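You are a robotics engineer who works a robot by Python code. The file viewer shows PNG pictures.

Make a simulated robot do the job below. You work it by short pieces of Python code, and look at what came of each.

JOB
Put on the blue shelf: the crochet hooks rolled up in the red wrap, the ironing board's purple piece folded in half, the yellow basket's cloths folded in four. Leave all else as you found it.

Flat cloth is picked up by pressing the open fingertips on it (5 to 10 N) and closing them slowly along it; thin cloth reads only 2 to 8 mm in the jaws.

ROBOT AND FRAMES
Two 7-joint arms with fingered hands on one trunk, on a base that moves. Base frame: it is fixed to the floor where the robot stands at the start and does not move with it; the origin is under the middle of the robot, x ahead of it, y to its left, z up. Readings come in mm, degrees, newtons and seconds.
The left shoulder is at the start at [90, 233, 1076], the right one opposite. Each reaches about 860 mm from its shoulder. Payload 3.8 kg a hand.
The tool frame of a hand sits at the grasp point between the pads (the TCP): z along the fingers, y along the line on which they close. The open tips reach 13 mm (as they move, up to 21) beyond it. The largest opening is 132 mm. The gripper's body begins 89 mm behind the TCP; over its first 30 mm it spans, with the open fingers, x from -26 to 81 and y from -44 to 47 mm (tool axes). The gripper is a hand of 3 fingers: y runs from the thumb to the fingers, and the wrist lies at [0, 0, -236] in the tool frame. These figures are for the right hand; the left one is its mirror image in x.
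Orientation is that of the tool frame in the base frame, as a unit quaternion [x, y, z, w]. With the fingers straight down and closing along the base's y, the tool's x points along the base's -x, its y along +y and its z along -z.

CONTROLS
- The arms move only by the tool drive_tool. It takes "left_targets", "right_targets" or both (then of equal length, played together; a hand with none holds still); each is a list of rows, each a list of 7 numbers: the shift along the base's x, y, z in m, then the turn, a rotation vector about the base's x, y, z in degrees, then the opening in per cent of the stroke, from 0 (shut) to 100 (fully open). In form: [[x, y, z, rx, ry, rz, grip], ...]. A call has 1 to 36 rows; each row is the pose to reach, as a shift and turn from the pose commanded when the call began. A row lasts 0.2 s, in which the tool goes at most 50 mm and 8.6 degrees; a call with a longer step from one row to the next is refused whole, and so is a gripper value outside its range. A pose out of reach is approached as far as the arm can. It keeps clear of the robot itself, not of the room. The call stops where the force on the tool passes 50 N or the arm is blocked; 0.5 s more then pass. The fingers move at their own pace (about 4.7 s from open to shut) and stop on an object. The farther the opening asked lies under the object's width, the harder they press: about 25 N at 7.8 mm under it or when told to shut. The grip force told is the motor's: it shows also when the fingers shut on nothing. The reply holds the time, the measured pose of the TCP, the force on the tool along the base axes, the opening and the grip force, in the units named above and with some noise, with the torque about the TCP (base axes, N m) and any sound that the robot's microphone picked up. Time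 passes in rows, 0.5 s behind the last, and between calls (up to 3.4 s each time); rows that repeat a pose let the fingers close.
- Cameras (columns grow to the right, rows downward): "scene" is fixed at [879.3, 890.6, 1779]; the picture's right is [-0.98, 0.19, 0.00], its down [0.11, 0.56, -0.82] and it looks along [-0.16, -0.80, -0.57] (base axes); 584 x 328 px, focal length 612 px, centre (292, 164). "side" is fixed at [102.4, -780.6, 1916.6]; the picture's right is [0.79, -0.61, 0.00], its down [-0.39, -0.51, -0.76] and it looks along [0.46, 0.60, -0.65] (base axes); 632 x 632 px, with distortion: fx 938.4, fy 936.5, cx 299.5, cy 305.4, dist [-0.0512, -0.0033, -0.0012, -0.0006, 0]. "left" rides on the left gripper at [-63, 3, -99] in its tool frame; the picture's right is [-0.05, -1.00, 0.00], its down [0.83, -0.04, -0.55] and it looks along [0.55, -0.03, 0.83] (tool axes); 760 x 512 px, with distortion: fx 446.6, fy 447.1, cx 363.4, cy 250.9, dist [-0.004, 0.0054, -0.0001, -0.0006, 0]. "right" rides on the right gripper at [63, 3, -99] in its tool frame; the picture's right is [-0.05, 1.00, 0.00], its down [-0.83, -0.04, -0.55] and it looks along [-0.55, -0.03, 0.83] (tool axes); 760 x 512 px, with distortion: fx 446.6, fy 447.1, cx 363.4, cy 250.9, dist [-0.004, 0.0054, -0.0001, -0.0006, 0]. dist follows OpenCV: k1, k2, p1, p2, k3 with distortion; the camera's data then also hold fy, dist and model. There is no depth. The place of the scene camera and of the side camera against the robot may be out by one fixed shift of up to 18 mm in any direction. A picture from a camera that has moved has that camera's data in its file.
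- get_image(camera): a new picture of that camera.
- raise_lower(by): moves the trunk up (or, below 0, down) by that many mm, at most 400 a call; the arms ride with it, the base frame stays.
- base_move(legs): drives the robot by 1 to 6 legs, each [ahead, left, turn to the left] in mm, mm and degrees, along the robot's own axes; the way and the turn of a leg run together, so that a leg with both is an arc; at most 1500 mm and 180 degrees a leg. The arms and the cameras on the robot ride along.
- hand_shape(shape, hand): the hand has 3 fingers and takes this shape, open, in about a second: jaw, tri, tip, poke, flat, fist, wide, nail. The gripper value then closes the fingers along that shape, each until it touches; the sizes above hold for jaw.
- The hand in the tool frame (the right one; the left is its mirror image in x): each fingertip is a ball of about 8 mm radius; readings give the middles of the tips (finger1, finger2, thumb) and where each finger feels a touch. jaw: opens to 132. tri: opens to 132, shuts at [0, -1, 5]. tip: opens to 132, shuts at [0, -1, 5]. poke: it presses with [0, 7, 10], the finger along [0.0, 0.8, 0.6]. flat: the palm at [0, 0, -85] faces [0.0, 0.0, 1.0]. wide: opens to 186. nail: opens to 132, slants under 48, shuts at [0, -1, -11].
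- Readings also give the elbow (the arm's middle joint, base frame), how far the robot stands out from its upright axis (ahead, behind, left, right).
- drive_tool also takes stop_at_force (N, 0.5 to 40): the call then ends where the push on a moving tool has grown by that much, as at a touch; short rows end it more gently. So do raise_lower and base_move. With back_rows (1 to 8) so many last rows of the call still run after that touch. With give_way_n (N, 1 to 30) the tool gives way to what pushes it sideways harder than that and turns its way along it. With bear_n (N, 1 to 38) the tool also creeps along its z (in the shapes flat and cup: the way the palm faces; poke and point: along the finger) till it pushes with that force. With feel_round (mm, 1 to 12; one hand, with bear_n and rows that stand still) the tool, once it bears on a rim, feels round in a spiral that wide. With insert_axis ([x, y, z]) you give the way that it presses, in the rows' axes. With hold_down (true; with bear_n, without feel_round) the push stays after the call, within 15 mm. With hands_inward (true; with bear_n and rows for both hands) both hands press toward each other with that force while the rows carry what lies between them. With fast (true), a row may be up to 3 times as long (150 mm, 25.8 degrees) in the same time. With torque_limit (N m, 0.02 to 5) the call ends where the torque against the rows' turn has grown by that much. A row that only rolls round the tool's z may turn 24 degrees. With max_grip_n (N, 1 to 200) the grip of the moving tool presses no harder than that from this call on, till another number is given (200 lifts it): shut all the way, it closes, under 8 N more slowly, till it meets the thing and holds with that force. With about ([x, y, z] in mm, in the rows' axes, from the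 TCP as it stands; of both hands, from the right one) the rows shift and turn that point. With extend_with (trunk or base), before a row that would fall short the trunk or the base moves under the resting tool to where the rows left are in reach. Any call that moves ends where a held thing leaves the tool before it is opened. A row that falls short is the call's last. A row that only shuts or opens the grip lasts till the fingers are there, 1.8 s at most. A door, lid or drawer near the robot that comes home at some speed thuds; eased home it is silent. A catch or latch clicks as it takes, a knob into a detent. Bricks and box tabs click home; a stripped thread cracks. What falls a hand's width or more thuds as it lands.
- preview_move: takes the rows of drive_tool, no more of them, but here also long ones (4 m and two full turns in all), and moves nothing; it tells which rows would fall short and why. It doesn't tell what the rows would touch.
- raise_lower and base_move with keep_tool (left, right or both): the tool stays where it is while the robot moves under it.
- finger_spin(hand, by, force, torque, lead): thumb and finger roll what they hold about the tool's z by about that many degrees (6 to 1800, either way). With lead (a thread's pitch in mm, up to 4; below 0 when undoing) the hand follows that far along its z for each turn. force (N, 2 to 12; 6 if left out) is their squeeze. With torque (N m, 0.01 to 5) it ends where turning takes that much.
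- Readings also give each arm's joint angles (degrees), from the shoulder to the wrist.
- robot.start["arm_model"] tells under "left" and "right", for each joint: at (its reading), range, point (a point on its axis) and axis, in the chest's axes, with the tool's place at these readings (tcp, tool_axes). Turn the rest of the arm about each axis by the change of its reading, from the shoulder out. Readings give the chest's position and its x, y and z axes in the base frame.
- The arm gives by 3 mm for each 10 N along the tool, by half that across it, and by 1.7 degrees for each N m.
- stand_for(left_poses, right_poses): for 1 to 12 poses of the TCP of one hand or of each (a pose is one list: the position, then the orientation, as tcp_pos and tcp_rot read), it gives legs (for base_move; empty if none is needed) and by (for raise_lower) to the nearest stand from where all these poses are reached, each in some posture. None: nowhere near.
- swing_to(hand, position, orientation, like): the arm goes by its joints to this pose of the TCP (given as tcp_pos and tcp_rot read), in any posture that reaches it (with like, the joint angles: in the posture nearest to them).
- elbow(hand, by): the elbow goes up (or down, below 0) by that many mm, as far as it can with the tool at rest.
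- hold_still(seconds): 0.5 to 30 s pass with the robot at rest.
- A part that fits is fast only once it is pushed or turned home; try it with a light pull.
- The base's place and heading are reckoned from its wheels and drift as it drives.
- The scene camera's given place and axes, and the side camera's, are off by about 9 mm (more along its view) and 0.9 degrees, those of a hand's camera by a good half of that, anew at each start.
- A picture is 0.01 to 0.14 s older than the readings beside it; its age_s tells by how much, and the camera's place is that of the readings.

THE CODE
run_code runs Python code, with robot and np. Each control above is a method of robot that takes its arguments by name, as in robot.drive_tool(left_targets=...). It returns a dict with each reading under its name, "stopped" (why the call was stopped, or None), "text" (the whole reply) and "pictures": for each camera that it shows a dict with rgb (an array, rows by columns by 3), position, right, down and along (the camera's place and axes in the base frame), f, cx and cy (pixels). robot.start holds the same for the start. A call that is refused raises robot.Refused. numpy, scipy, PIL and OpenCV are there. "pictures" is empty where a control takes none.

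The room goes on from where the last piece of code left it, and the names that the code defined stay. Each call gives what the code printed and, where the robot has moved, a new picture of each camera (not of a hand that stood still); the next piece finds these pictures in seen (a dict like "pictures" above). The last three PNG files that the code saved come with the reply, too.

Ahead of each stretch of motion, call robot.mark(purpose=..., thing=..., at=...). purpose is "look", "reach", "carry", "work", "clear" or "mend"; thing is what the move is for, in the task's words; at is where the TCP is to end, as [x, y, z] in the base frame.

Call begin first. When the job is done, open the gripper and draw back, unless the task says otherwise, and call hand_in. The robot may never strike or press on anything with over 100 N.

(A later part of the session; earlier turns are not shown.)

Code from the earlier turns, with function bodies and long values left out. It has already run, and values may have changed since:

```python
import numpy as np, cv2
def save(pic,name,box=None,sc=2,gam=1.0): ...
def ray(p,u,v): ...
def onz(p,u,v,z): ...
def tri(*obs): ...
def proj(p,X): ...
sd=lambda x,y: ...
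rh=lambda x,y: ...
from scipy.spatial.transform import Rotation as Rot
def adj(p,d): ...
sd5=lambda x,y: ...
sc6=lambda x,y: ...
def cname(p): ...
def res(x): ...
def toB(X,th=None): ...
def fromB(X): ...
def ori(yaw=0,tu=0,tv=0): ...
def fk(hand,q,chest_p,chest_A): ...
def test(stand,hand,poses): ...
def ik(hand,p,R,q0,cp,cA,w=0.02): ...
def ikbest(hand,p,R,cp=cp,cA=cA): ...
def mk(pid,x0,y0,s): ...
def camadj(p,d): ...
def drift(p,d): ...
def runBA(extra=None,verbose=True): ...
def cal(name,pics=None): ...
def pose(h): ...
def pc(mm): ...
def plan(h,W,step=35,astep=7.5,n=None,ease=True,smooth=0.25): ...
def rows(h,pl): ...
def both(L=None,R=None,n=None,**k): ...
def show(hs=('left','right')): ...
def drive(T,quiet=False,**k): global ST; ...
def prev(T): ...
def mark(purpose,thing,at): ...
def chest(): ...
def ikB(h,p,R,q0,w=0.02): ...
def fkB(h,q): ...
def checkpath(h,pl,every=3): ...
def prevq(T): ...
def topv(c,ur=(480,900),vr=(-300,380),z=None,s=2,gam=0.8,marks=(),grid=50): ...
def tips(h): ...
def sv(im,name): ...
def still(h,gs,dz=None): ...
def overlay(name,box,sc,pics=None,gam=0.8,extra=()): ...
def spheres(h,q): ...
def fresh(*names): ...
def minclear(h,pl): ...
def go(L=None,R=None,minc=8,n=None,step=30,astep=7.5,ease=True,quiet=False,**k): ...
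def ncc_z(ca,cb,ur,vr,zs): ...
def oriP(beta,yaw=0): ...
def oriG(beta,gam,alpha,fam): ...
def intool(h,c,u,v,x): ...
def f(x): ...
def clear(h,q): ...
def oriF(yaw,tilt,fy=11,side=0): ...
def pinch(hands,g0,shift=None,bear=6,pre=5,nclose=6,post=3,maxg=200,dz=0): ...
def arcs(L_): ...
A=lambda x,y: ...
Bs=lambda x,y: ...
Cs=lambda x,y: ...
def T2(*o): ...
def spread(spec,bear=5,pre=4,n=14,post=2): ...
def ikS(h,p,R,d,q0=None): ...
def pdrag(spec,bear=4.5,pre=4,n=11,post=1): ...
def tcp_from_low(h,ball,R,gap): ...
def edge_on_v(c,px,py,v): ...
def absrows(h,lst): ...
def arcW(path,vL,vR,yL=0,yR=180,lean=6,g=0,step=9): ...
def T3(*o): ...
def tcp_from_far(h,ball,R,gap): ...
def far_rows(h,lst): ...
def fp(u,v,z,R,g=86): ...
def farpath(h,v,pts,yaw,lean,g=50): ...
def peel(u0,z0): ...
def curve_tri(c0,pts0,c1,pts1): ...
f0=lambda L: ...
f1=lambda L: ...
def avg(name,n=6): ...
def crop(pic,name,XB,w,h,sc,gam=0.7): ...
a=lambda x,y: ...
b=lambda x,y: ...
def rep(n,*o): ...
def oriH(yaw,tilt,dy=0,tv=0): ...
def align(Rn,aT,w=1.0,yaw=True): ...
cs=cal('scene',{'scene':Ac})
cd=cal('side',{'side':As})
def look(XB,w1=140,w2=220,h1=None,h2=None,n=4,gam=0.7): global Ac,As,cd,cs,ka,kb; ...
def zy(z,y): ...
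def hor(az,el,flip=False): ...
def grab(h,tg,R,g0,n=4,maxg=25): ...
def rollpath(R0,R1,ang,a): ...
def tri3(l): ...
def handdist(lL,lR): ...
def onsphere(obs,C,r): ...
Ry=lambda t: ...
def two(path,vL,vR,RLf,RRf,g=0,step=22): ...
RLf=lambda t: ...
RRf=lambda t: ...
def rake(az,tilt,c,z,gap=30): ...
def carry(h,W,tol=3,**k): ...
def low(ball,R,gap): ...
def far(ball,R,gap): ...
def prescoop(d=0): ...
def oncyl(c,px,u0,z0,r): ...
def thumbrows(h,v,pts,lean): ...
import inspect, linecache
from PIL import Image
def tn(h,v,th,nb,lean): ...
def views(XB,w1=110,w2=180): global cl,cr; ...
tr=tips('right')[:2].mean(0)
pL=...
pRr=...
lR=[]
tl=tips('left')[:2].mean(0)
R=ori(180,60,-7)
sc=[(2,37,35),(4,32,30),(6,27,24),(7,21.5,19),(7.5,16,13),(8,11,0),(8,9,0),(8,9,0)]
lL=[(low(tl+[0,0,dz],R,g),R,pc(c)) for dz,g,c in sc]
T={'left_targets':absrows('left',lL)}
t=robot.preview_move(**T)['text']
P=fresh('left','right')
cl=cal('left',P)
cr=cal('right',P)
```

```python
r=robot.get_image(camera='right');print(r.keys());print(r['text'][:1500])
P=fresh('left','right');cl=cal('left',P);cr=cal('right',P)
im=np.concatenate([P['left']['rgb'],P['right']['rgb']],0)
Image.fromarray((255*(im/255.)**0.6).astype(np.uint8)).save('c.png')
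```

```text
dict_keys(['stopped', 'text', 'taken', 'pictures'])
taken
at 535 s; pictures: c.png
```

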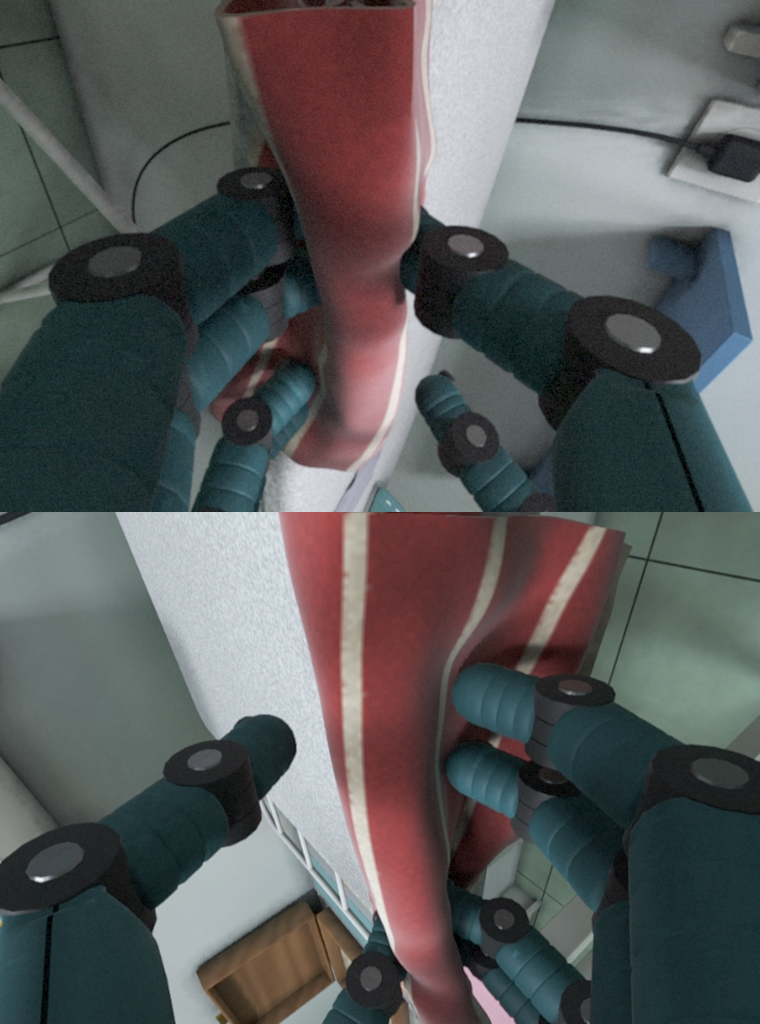

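```python
S1r=[(355,0),(352,100),(351,190),(355,280),(368,360),(385,420),(398,445)]
S1b=[b(*p)[1:] for p in [(715,872),(690,800),(660,720),(630,630),(595,550),(565,495)]]
print('S1',curve_tri(cr,S1r,cd,S1b))
S1a=[a(*p)[1:] for p in [(468,195),(475,290),(485,380),(492,440),(512,620),(525,720),(540,810)]]
print('S1 scene/side',curve_tri(cs,S1a,cd,S1b))
print('S1 scene/right',curve_tri(cs,S1a,cr,S1r))
S2a=[a(*p)[1:] for p in [(325,175),(335,260),(345,350),(348,440),(360,550),(372,680),(385,790),(392,860)]]
S2b=[b(*p)[1:] for p in [(857,835),(820,765),(780,700),(750,640),(735,580),(660,425),(620,350),(590,290),(560,200),(510,130)]]
print('S2',curve_tri(cs,S2a,cd,S2b))
S0r=[(498,10),(492,70),(470,125),(448,160),(440,220),(441,280),(450,335)]
S0l=[(322,345),(322,380),(318,410),(305,435),(293,447)]
print('S0',curve_tri(cr,S0r,cl,S0l))
print(tips('right'))
```

```text
S1 [(array([524.9,  93.1, 903.1]), np.float64(0.9)), (array([522.7, 106.1, 907.8]), np.float64(0.0)), (array([520.2, 122.3, 912.6]), np.float64(0.1)), (array([518. , 141.8, 916.7]), np.float64(0.0)), (array([514.5, 159.8, 920.4]), np.float64(0.0)), (array([511. , 173. , 922.5]), np.float64(0.0))]
S1 scene/side [(array([523.6,  97.4, 895.9]), np.float64(1.8)), (array([522. , 108.4, 904.7]), np.float64(1.0)), (array([520. , 121.3, 913.9]), np.float64(0.0)), (array([517.7, 139.2, 919.8]), np.float64(0.0)), (array([514.5, 159.2, 921. ]), np.float64(0.0)), (array([511.3, 175.1, 920. ]), np.float64(0.0))]
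S1 scene/right [(array([524.3,  96.3, 899.5]), np.float64(4.4)), (array([521.4, 112.3, 908.8]), np.float64(1.0)), (array([518.6, 130.8, 915.2]), np.float64(0.0)), (array([515.1, 154.8, 920.1]), np.float64(0.0)), (array([510.3, 182.1, 922.9]), np.float64(0.0)), (array([505.2, 208.8, 923.3]), np.float64(0.0)), (array([502.1, 223.3, 921.5]), np.float64(0.0))]
S2 [(array([552.1,  98.7, 897.2]), np.float64(0.9)), (array([548.9, 112.9, 902.1]), np.float64(0.0)), (array([544.7, 131.4, 900.5]), np.float64(0.0)), (array([541.7, 146.3, 901.6]), np.float64(0.0)), (array([540.8, 155.6, 909. ]), np.float64(0.0)), (array([533.5, 197.4, 909.8]), np.float64(0.0)), (array([529.2, 218.4, 910.2]), np.float64(0.0)), (array([526. , 234.7, 911.4]), np.float64(0.0)), (array([523.4, 253.2, 919.3]), np.float64(0.0)), (array([517.1, 280.1, 913.9]), np.float64(0.0))]
S0 [(array([526.4, 151.5, 876.2]), np.float64(0.0)), (array([520. , 137.5, 881.3]), np.float64(0.0)), (array([512.3, 127.4, 885. ]), np.float64(0.0)), (array([507. , 111.1, 882.3]), np.float64(0.0)), (array([506.3,  98.6, 878.7]), np.float64(2.2))]
[[506.8 134.8 884.8]
 [505.  159.6 887. ]
 [540.  143.2 932.2]]
at 535 s; pictures: none, as the robot has not moved
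```

```python
tr=tips('right')[:2].mean(0)
sc=[(1,2,53,38,35),(2.5,4.5,52,33,30),(4,6.5,51,27.5,24),(5.5,8,50,22,19),(6.5,8.5,50,16.5,13),(7,9,50,12,0),(7,9,50,10,0),(7,9,50,10,0),(7,9,50,10,0)]
lR=[]
for du,dz,t,g,c in sc:
    R=ori(180,t,7);lR.append((low(tr+[du,0,dz],R,g),R,pc(c)))
T={'right_targets':absrows('right',lR)}
t=robot.preview_move(**T)['text']
assert 'short' not in t
mark('reach','red wrap with hooks',lR[-1][0])
drive(T,max_grip_n=25,quiet=True);show()
print(tips('left'),tips('right'))
views([505,190,895],90,150)
```

```text
t 537.4 stopped: None
left B [504.4 236.9 900.5] z [0.87, -0.1, -0.49] y [-0.5, -0.06, -0.87] F [-2.6  2.2  1.5] gap 5.3 grip 25.2 
   q [109.5, 30.5, -122.8, 128.3, 16.7, -88.8, -32.2] elbow [ 401.8  443.  1230. ] tips [[-12.7, 5.4, 4.8], [10.8, 9.2, 4.0], [-0.1, -10.1, 2.1]]
right B [518.3 145.8 907.8] z [0.77, 0.1, -0.64] y [-0.64, 0.05, -0.77] F [-1.4  0.9 -0.2] gap 8.8 grip 24.0 
   q [86.9, 43.0, -90.5, 126.0, -158.2, 84.9, 111.9] elbow [ 372.8 -162.8 1140.8] tips [[12.6, 13.4, 2.0], [-11.5, 14.7, 5.4], [0.0, -3.4, 0.7]]
  > left_mean force: [-1.82, 3.22, 1.48]
  > left_touch: [-, [13.3, 8.9, -5.1], [-0.7, -4.9, 1.6]]
  > right_mean force: [-1.37, 1.47, 0.51]
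  > right joints allow a turn about the tool's z of: [70.0, -350.0]
[[506.6 248.7 892.2]
 [502.7 225.3 891.7]
 [511.3 237.4 908.2]] [[511.8 134.1 895. ]
 [512.4 158.5 894.3]
 [521.  145.7 910. ]]
at 539 s; pictures: scene, right, side, a.png, b.png, c.png
```

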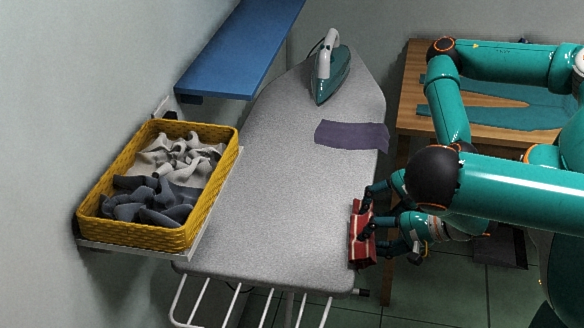

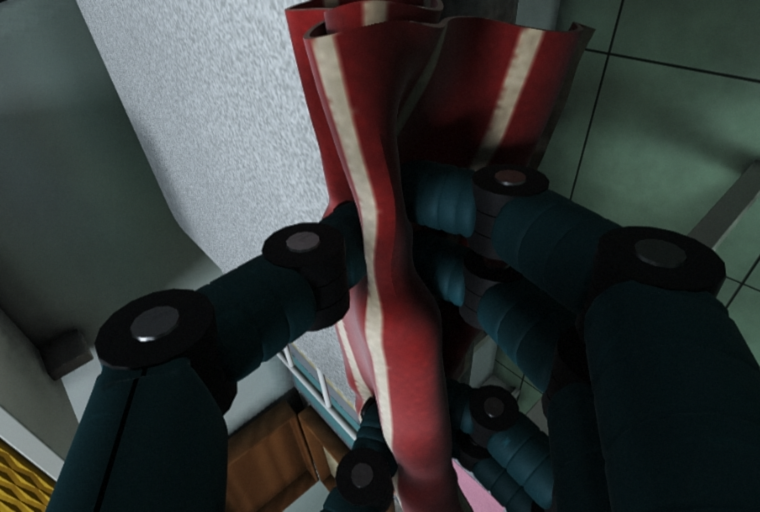

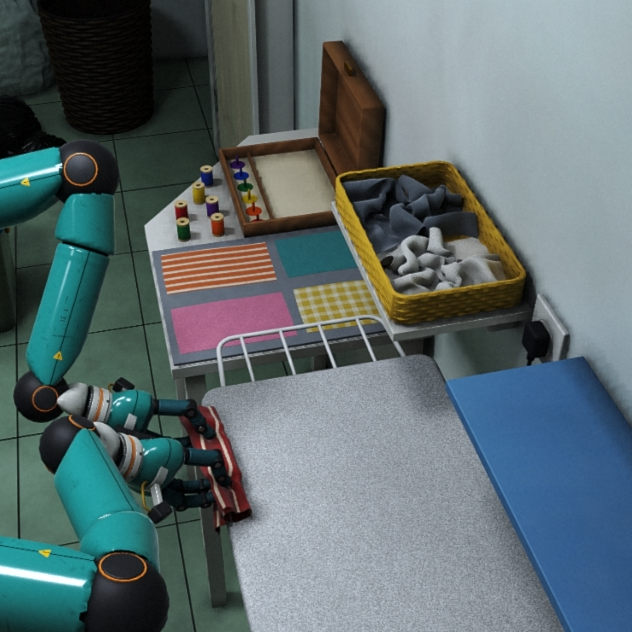

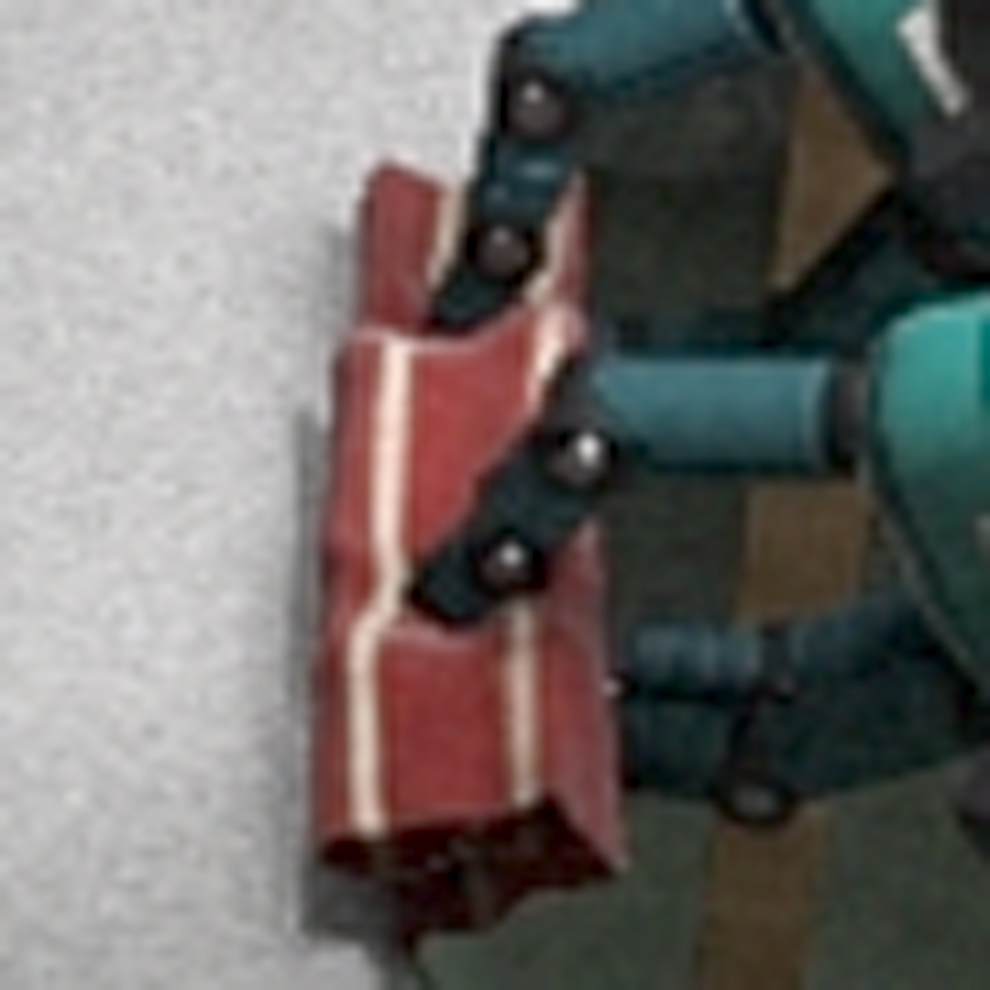

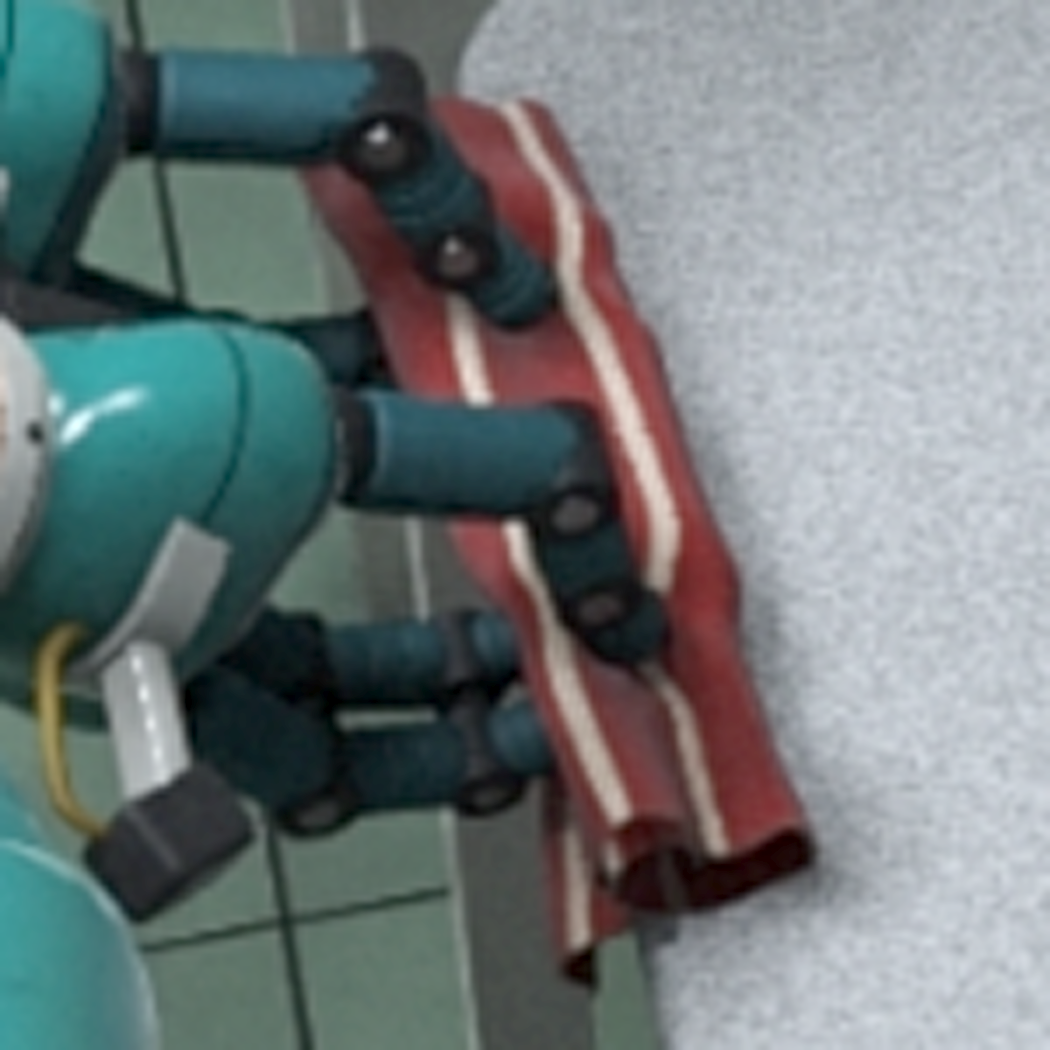

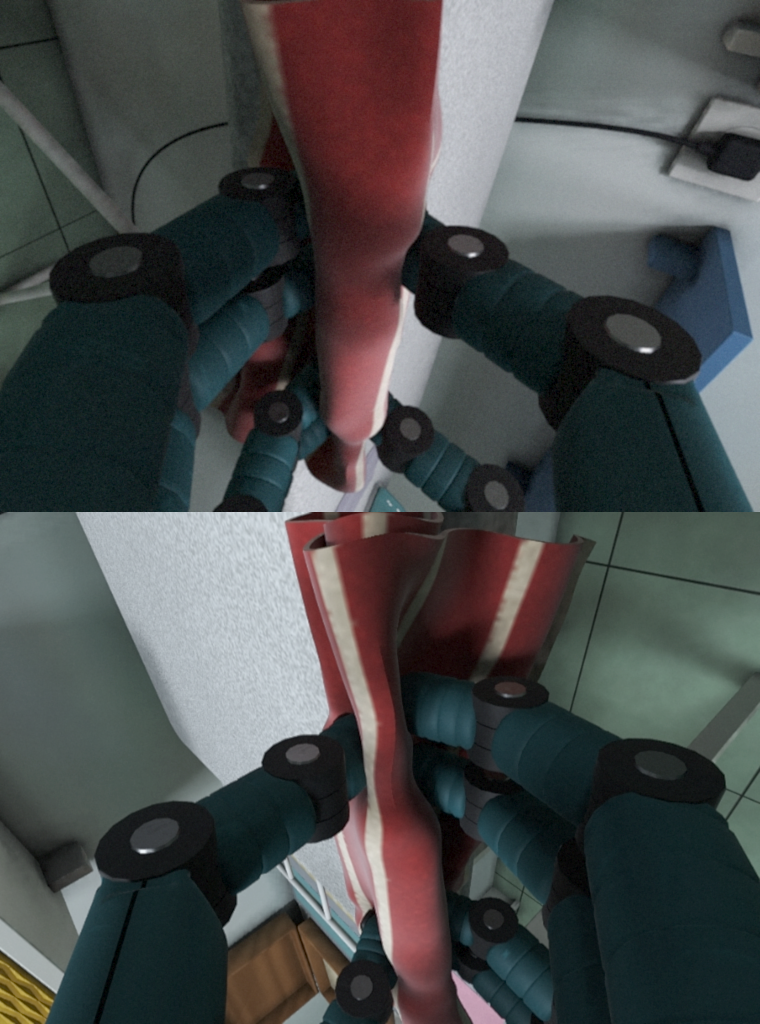

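```python
pL,RL0=pose('left');pR,RR0=pose('right')
mark('carry','red wrap with hooks',pL+[0,0,75])
go(L=[(pL+[-2,0,12],None,0,6),(pL+[0,0,75],ori(180,56,-7),0,14)],R=[(pR+[-2,0,12],None,0,6),(pR+[0,0,75],ori(180,50,7),0,14)],step=14)
views([510,190,960],90,150)
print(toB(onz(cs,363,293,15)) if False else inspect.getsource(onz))
```

```text
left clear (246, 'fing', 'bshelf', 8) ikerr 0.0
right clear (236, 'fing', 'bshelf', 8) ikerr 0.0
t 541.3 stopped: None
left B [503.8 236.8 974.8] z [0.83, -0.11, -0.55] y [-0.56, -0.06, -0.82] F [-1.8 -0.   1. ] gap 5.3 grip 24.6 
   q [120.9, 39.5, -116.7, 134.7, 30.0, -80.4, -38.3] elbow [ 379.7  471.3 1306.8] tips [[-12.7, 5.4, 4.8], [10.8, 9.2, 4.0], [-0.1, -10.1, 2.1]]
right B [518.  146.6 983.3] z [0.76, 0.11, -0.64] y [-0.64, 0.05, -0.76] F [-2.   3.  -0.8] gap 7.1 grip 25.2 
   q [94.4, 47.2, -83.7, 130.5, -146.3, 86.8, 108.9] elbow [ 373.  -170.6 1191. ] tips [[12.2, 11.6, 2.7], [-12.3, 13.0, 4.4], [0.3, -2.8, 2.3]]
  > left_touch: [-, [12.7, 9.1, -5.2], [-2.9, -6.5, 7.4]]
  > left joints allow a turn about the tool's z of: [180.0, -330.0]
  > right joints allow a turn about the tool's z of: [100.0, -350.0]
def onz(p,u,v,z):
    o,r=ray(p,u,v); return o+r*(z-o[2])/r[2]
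at 542 s; pictures: scene, right, left, side, a.png, b.png, c.png
```

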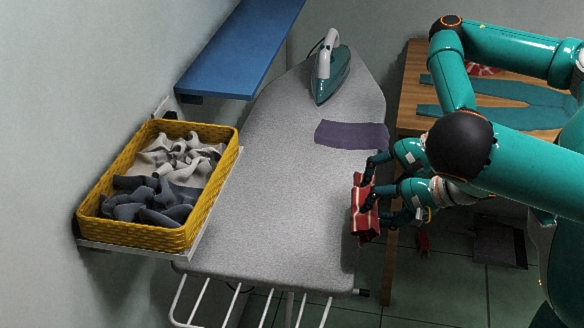

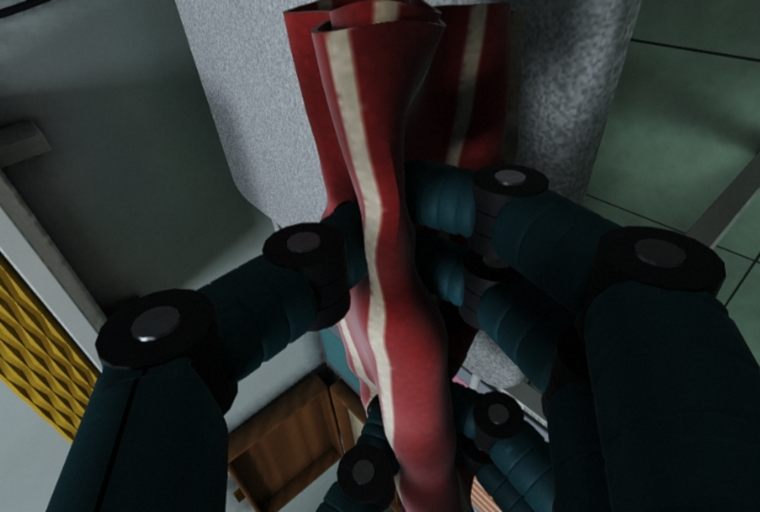

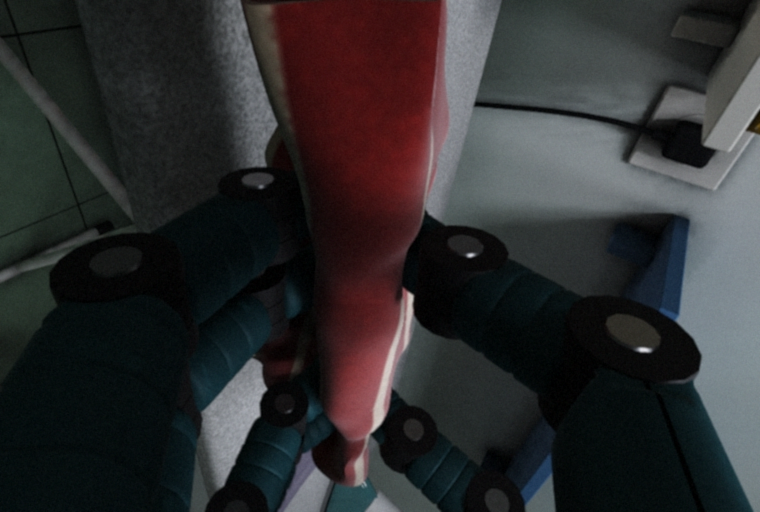

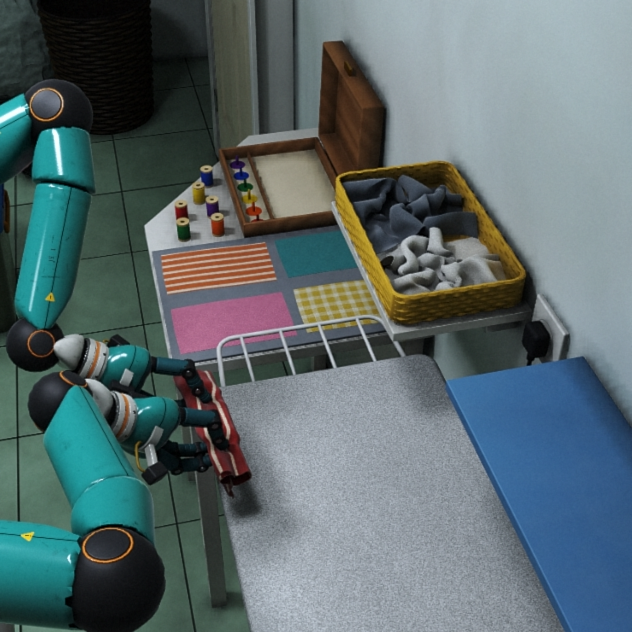

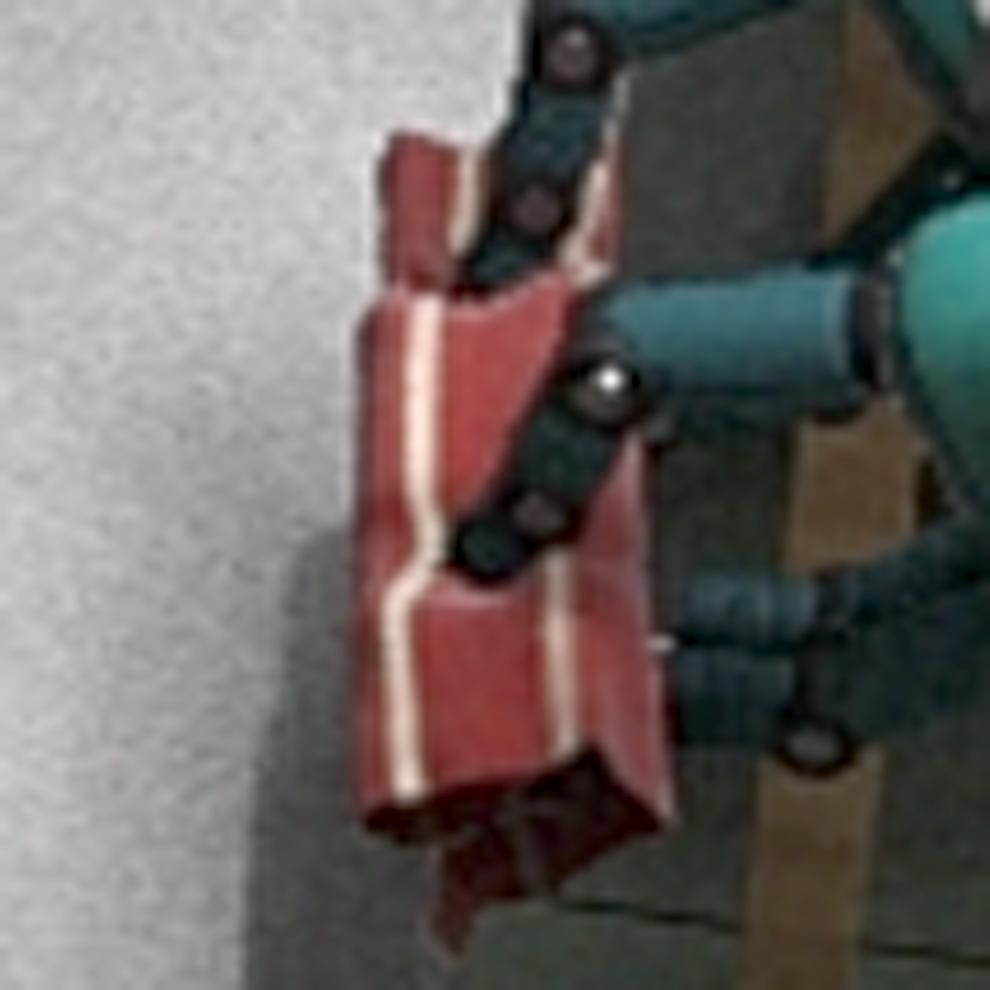

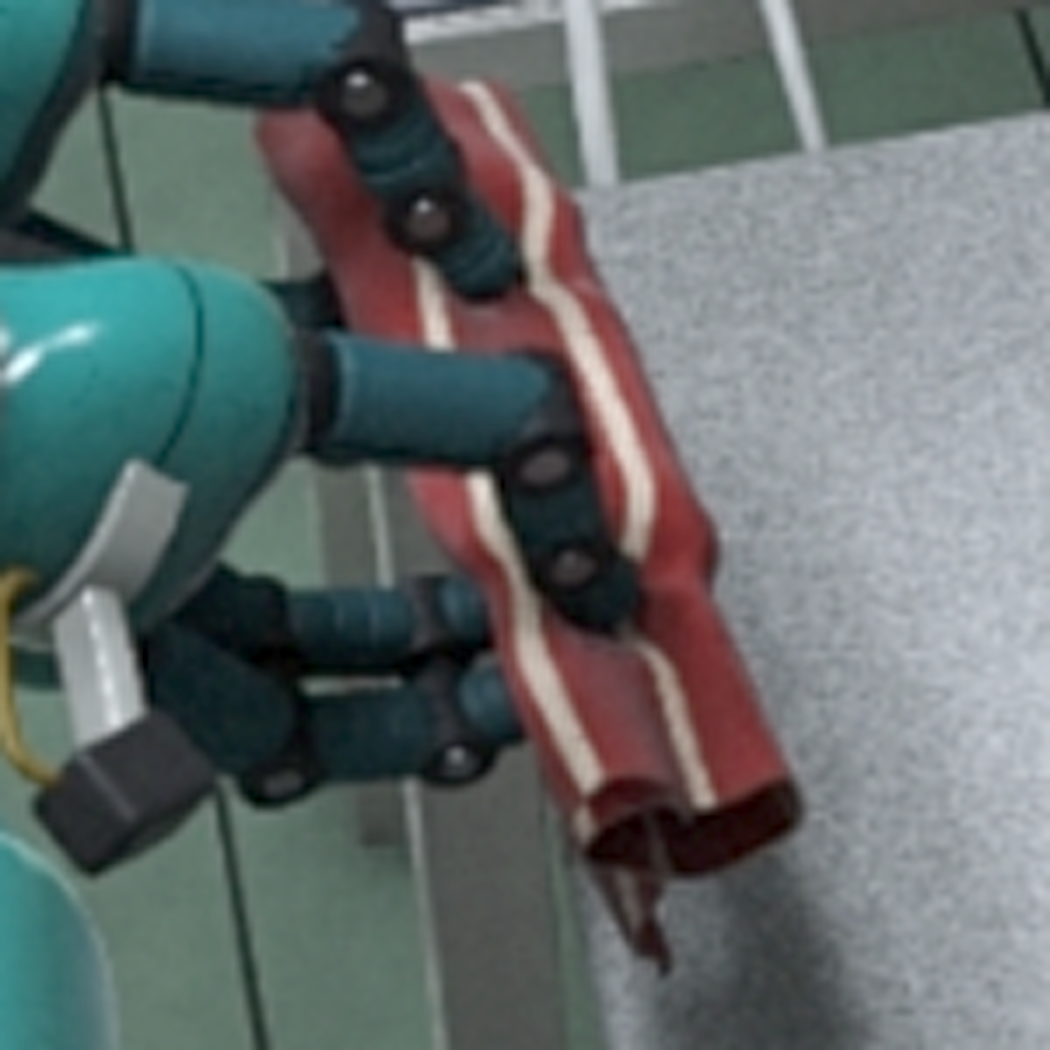

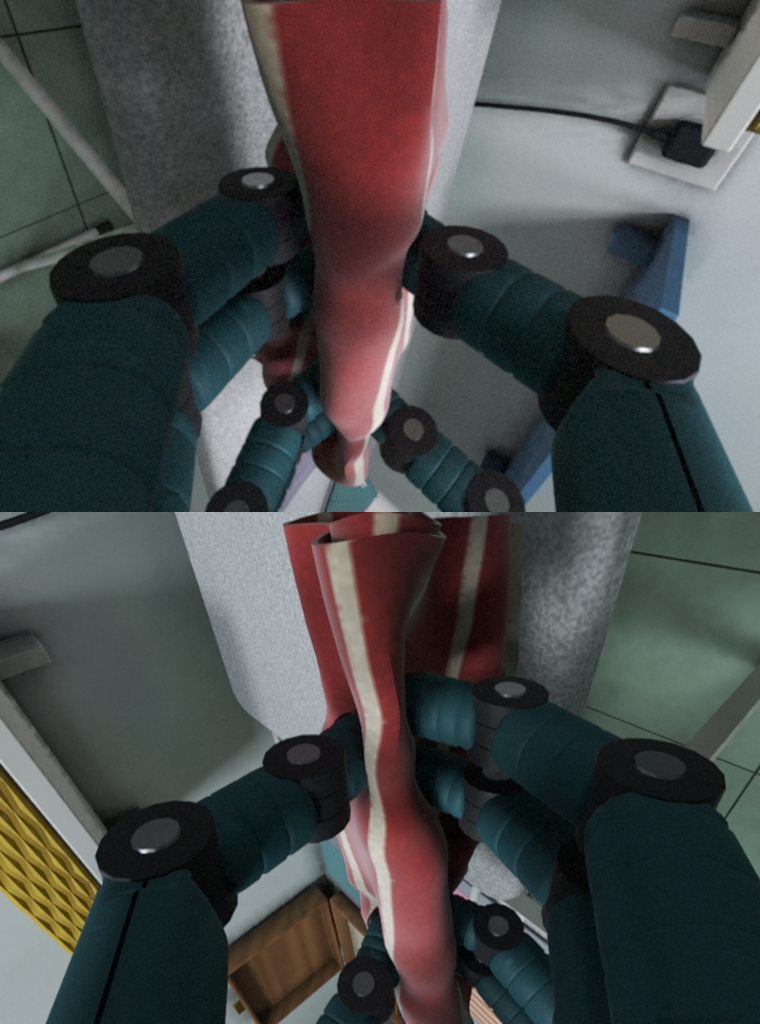

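```python
show()
print('foot left',toB(onz(cs,368,293,15)))
print('foot (left cam)',toB(onz(cl,105,228,15)),toB(onz(cl,5,275,15)))
P=fresh('scene','side');cs=cal('scene',P);cd=cal('side',P)
print('shelf corners side',[toB(onz(cd,x,y,1121)).round() for x,y in[(447,382),(582,358),(562,630)]])
print('shelf corners scene',[toB(onz(cs,x,y,1121)).round() for x,y in[(175,87),(252,95),(305,2)]])
print('table leg',toB(onz(cs,386,303,0)))
# IK check for base at given offset
for bu,bv in((170,-45),(200,-45)):
    d=(bu-37,bv-190)
    for t in(50,45,35,25):
        print(bu,t,ikS('left',[900,5,1140],ori(180,t,-7),d),ikS('right',[905,-86,1147],ori(180,t,7),d))
```

```text
t 541.3 stopped: None
left B [503.8 236.8 974.8] z [0.83, -0.11, -0.55] y [-0.56, -0.06, -0.82] F [-1.8 -0.   1. ] gap 5.3 grip 24.6 
   q [120.9, 39.5, -116.7, 134.7, 30.0, -80.4, -38.3] elbow [ 379.7  471.3 1306.8] tips [[-12.7, 5.4, 4.8], [10.8, 9.2, 4.0], [-0.1, -10.1, 2.1]]
right B [518.  146.6 983.3] z [0.76, 0.11, -0.64] y [-0.64, 0.05, -0.76] F [-2.   3.  -0.8] gap 7.1 grip 25.2 
   q [94.4, 47.2, -83.7, 130.5, -146.3, 86.8, 108.9] elbow [ 373.  -170.6 1191. ] tips [[12.2, 11.6, 2.7], [-12.3, 13.0, 4.4], [0.3, -2.8, 2.3]]
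  > left_touch: [-, [12.7, 9.1, -5.2], [-2.9, -6.5, 7.4]]
  > left joints allow a turn about the tool's z of: [180.0, -330.0]
  > right joints allow a turn about the tool's z of: [100.0, -350.0]
foot left [ 511.9 -451.7   15. ]
foot (left cam) [ 850.2 -448.2   15. ] [ 617.3 -447.    15. ]
shelf corners side [array([ 781.,   63., 1121.]), array([ 957.,   64., 1121.]), array([ 772., -271., 1121.])]
shelf corners scene [array([ 956.,   62., 1121.]), array([ 779.,   62., 1121.]), array([ 774., -499., 1121.])]
table leg [ 440.6 -429.7    0. ]
170 50 (array([ 118.,   41.,  -94.,   71.,   72.,  -52., -112.]), 0.0) (array([ 106.,   36.,  -69.,   66., -121.,   64.,   58.]), 0.0)
170 45 (array([ 115.,   40.,  -87.,   65.,   77.,  -58., -121.]), 0.0) (array([ 107.,   33.,  -66.,   59., -117.,   68.,   51.]), 0.0)
170 35 (array([ 113.,   33.,  -76.,   48.,   83.,  -69., -137.]), 0.0) (array([ 110.,   25.,  -58.,   39., -111.,   75.,   37.]), 0.1)
170 25 (array([ 117.,   17.,  -73.,   11.,   91.,  -78., -159.]), 4.5) (array([118.,  15., -69.,  11., -93.,  77.,  21.]), 15.4)
200 50 (array([ 121.,   45.,  -97.,   80.,   71.,  -53., -105.]), 0.0) (array([ 106.,   40.,  -70.,   76., -122.,   67.,   65.]), 0.0)
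200 45 (array([ 118.,   44.,  -90.,   75.,   76.,  -58., -114.]), 0.0) (array([ 106.,   38.,  -67.,   70., -117.,   70.,   58.]), 0.0)
200 35 (array([ 114.,   39.,  -79.,   62.,   84.,  -69., -128.]), 0.0) (array([ 108.,   31.,  -60.,   55., -111.,   78.,   46.]), 0.0)
200 25 (array([ 114.,   30.,  -71.,   42.,   87.,  -80., -142.]), 0.1) (array([ 113.,   21.,  -54.,   30., -108.,   85.,   31.]), 0.1)
at 543 s; pictures: none, as the robot has not moved
```

```python
look(np.array([510,190,960]),w1=90,w2=150,n=1)
for nm,pa,pb in[('S2 left',(410,795),(465,87)),('S2 right',(468,148),(706,806)),('far right',(395,133),(795,785)),('far left',(362,820),(500,85))]:
    print(nm,T3(a(*pa),b(*pb)))
print('tail right end', T3(b(665,965),(cr,520,15)))
print(tips('left').mean(0),tips('right').mean(0))
def rigid(mid,dyaw=0,dtilt=0,ref=None):
    """both hands moved rigidly: mid = new place of the midpoint between the TCPs"""
    (pL,RL),(pR,RR)=ref or (pose('left'),pose('right'));m=(pL+pR)/2
    Q=Rot.from_rotvec([0,0,np.radians(dyaw)])*Rot.from_rotvec([0,-np.radians(dtilt),0])
    Qz=Rot.from_rotvec([0,0,np.radians(dyaw)])
    mid=np.array(mid,float)
    return (mid+Qz.apply(pL-m),Q*RL),(mid+Qz.apply(pR-m),Q*RR)
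w1=rigid([560,191,1080],-2,-1);w2=rigid([680,185,1232],-6,-3)
WL=[(w1[0][0],w1[0][1],0),(w2[0][0],w2[0][1],0)];WR=[(w1[1][0],w1[1][1],0),(w2[1][0],w2[1][1],0)]
T=both(L=WL,R=WR,step=24);print(len(T['left_targets']),robot.preview_move(**T)['text'][:200])
a1=plan('left',WL,n=len(T['left_targets']),step=24);a2=plan('right',WR,n=len(T['left_targets']),step=24)
print(handdist(list(zip(a1[0],a1[1])),list(zip(a2[0],a2[1]))), minclear('left',a1))
```

```text
S2 left (array([515.5, 294.4, 978. ]), [0.2, 0.2])
S2 right (array([528.9, 100.7, 976.3]), [0.2, 0.2])
far right (array([544.4, 100.5, 977.8]), [1.2, 1.2])
far left (array([523.1, 297.7, 973.7]), [0.1, 0.1])
tail right end (array([520.5, 109.6, 921.7]), [0.1, 0.1])
[506.  237.  971.5] [515.7 147.2 975.7]
15 every row is in reach
left fingertips at the last pose, as now bent (base frame): [[719.0, -52.0, 1219.0], [704.0, -71.0, 1220.0], [720.0, -64.0, 1234.0]]
right fingertips at the last pose, as now ben
([52, 52, 52, 52, 52, 52, 52, 52, 52, 52, 52, 52, 52, 52, 52], array([ 139.,   52., -109.,   92.,   82.,  -47., -105.]), array([ 117.,   44.,  -69.,   81., -112.,   81.,   70.])) ((114, 'fing', 'basket', 13), 0.0)
at 543 s; pictures: scene, side, a.png, b.png
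```

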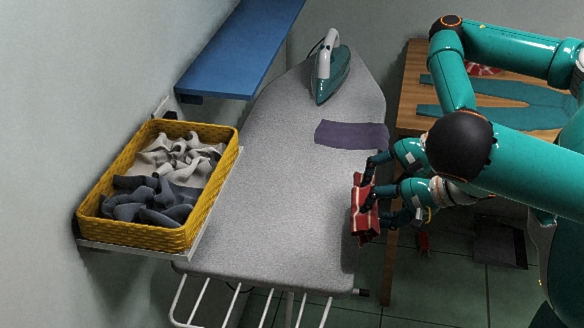

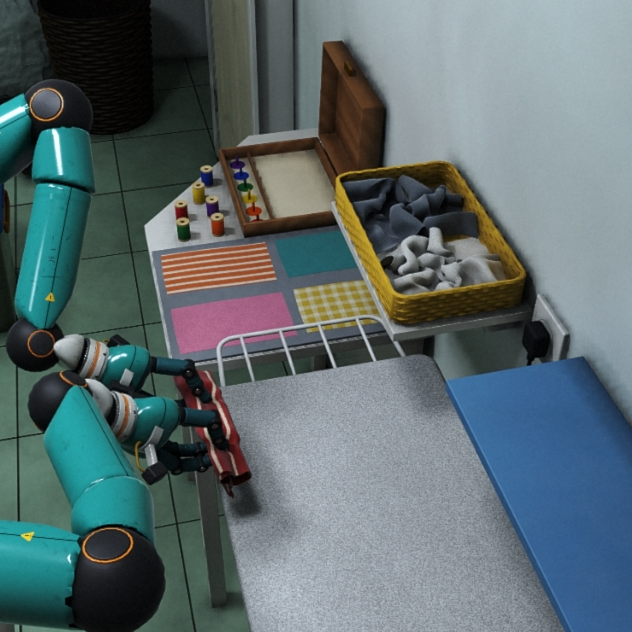

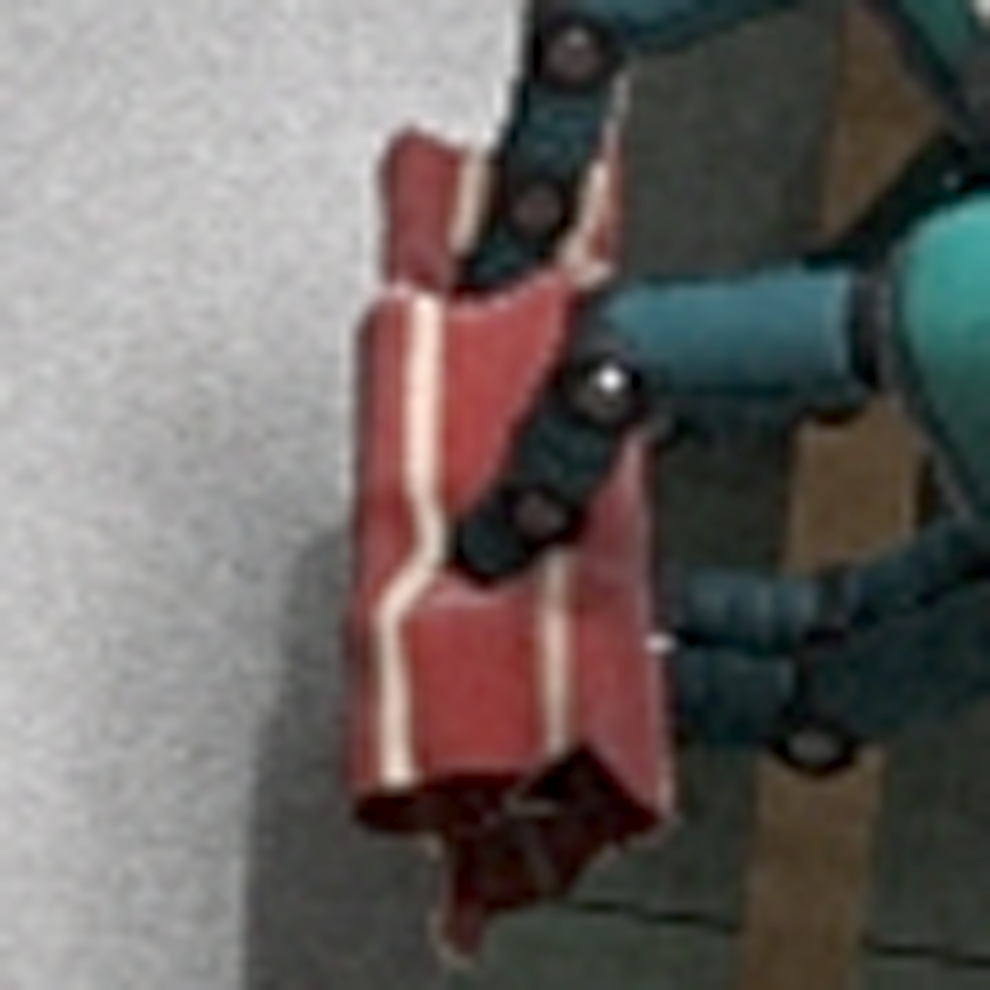

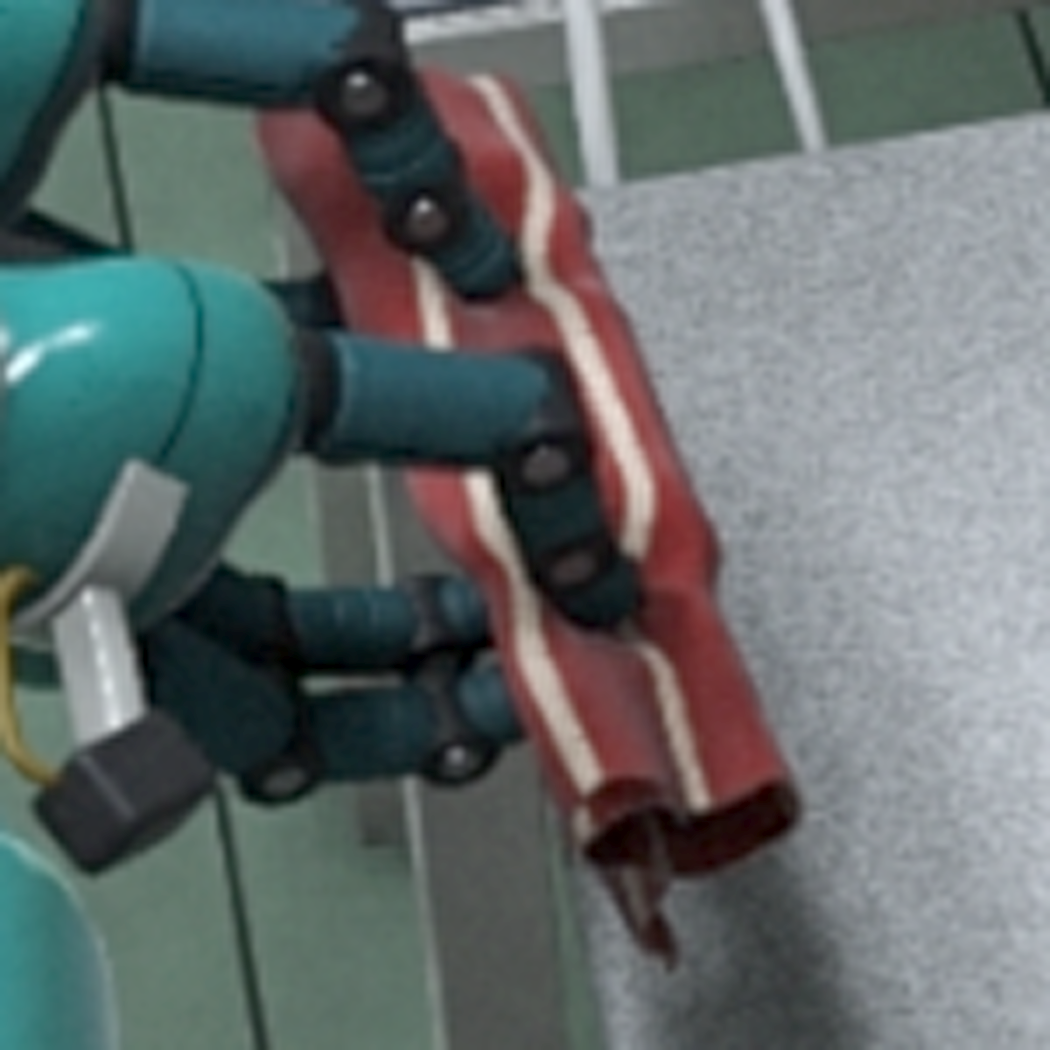

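```python
w1=rigid([560,191,1080],-2,-1);w2=rigid([680,185,1228],-5,-3)
WL=[(w1[0][0],w1[0][1],0),(w2[0][0],w2[0][1],0)];WR=[(w1[1][0],w1[1][1],0),(w2[1][0],w2[1][1],0)]
mark('carry','red wrap with hooks',w2[0][0])
go(L=WL,R=WR,step=24)
views([680,185,1215],100,170)
```

```text
left clear (112, 'fing', 'basket', 13) ikerr 0.0
right clear (125, 'fing', 'basket', 13) ikerr 0.0
t 545.9 stopped: None
left B [ 676.8  230.5 1223.4] z [0.78, -0.17, -0.6] y [-0.61, -0.0, -0.79] F [-1.7  0.6 -0.2] gap 5.0 grip 24.2 
   q [140.3, 50.6, -110.4, 92.1, 82.1, -46.9, -103.3] elbow [ 310.9  505.8 1406. ] tips [[-11.4, 4.7, 3.0], [10.8, 9.2, 4.0], [-0.4, -9.1, 2.6]]
right B [ 683.4  139.4 1232.2] z [0.73, 0.05, -0.68] y [-0.68, 0.11, -0.73] F [-2.1  2.7  0.7] gap 7.0 grip 25.5 
   q [116.8, 44.4, -69.7, 81.4, -111.5, 79.6, 68.9] elbow [ 364.4 -120.6 1311.9] tips [[12.2, 11.6, 2.7], [-12.3, 13.0, 4.4], [0.3, -2.8, 2.3]]
  > left_touch: [-, [13.4, 8.9, -4.5], [-2.4, -7.3, 7.6]]
  > right_touch: [-, [-12.4, 13.8, -6.3], -]
  > left joints allow a turn about the tool's z of: [70.0, -280.0]
  > right joints allow a turn about the tool's z of: [130.0, -240.0]
at 547 s; pictures: scene, right, left, side, a.png, b.png, c.png
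```

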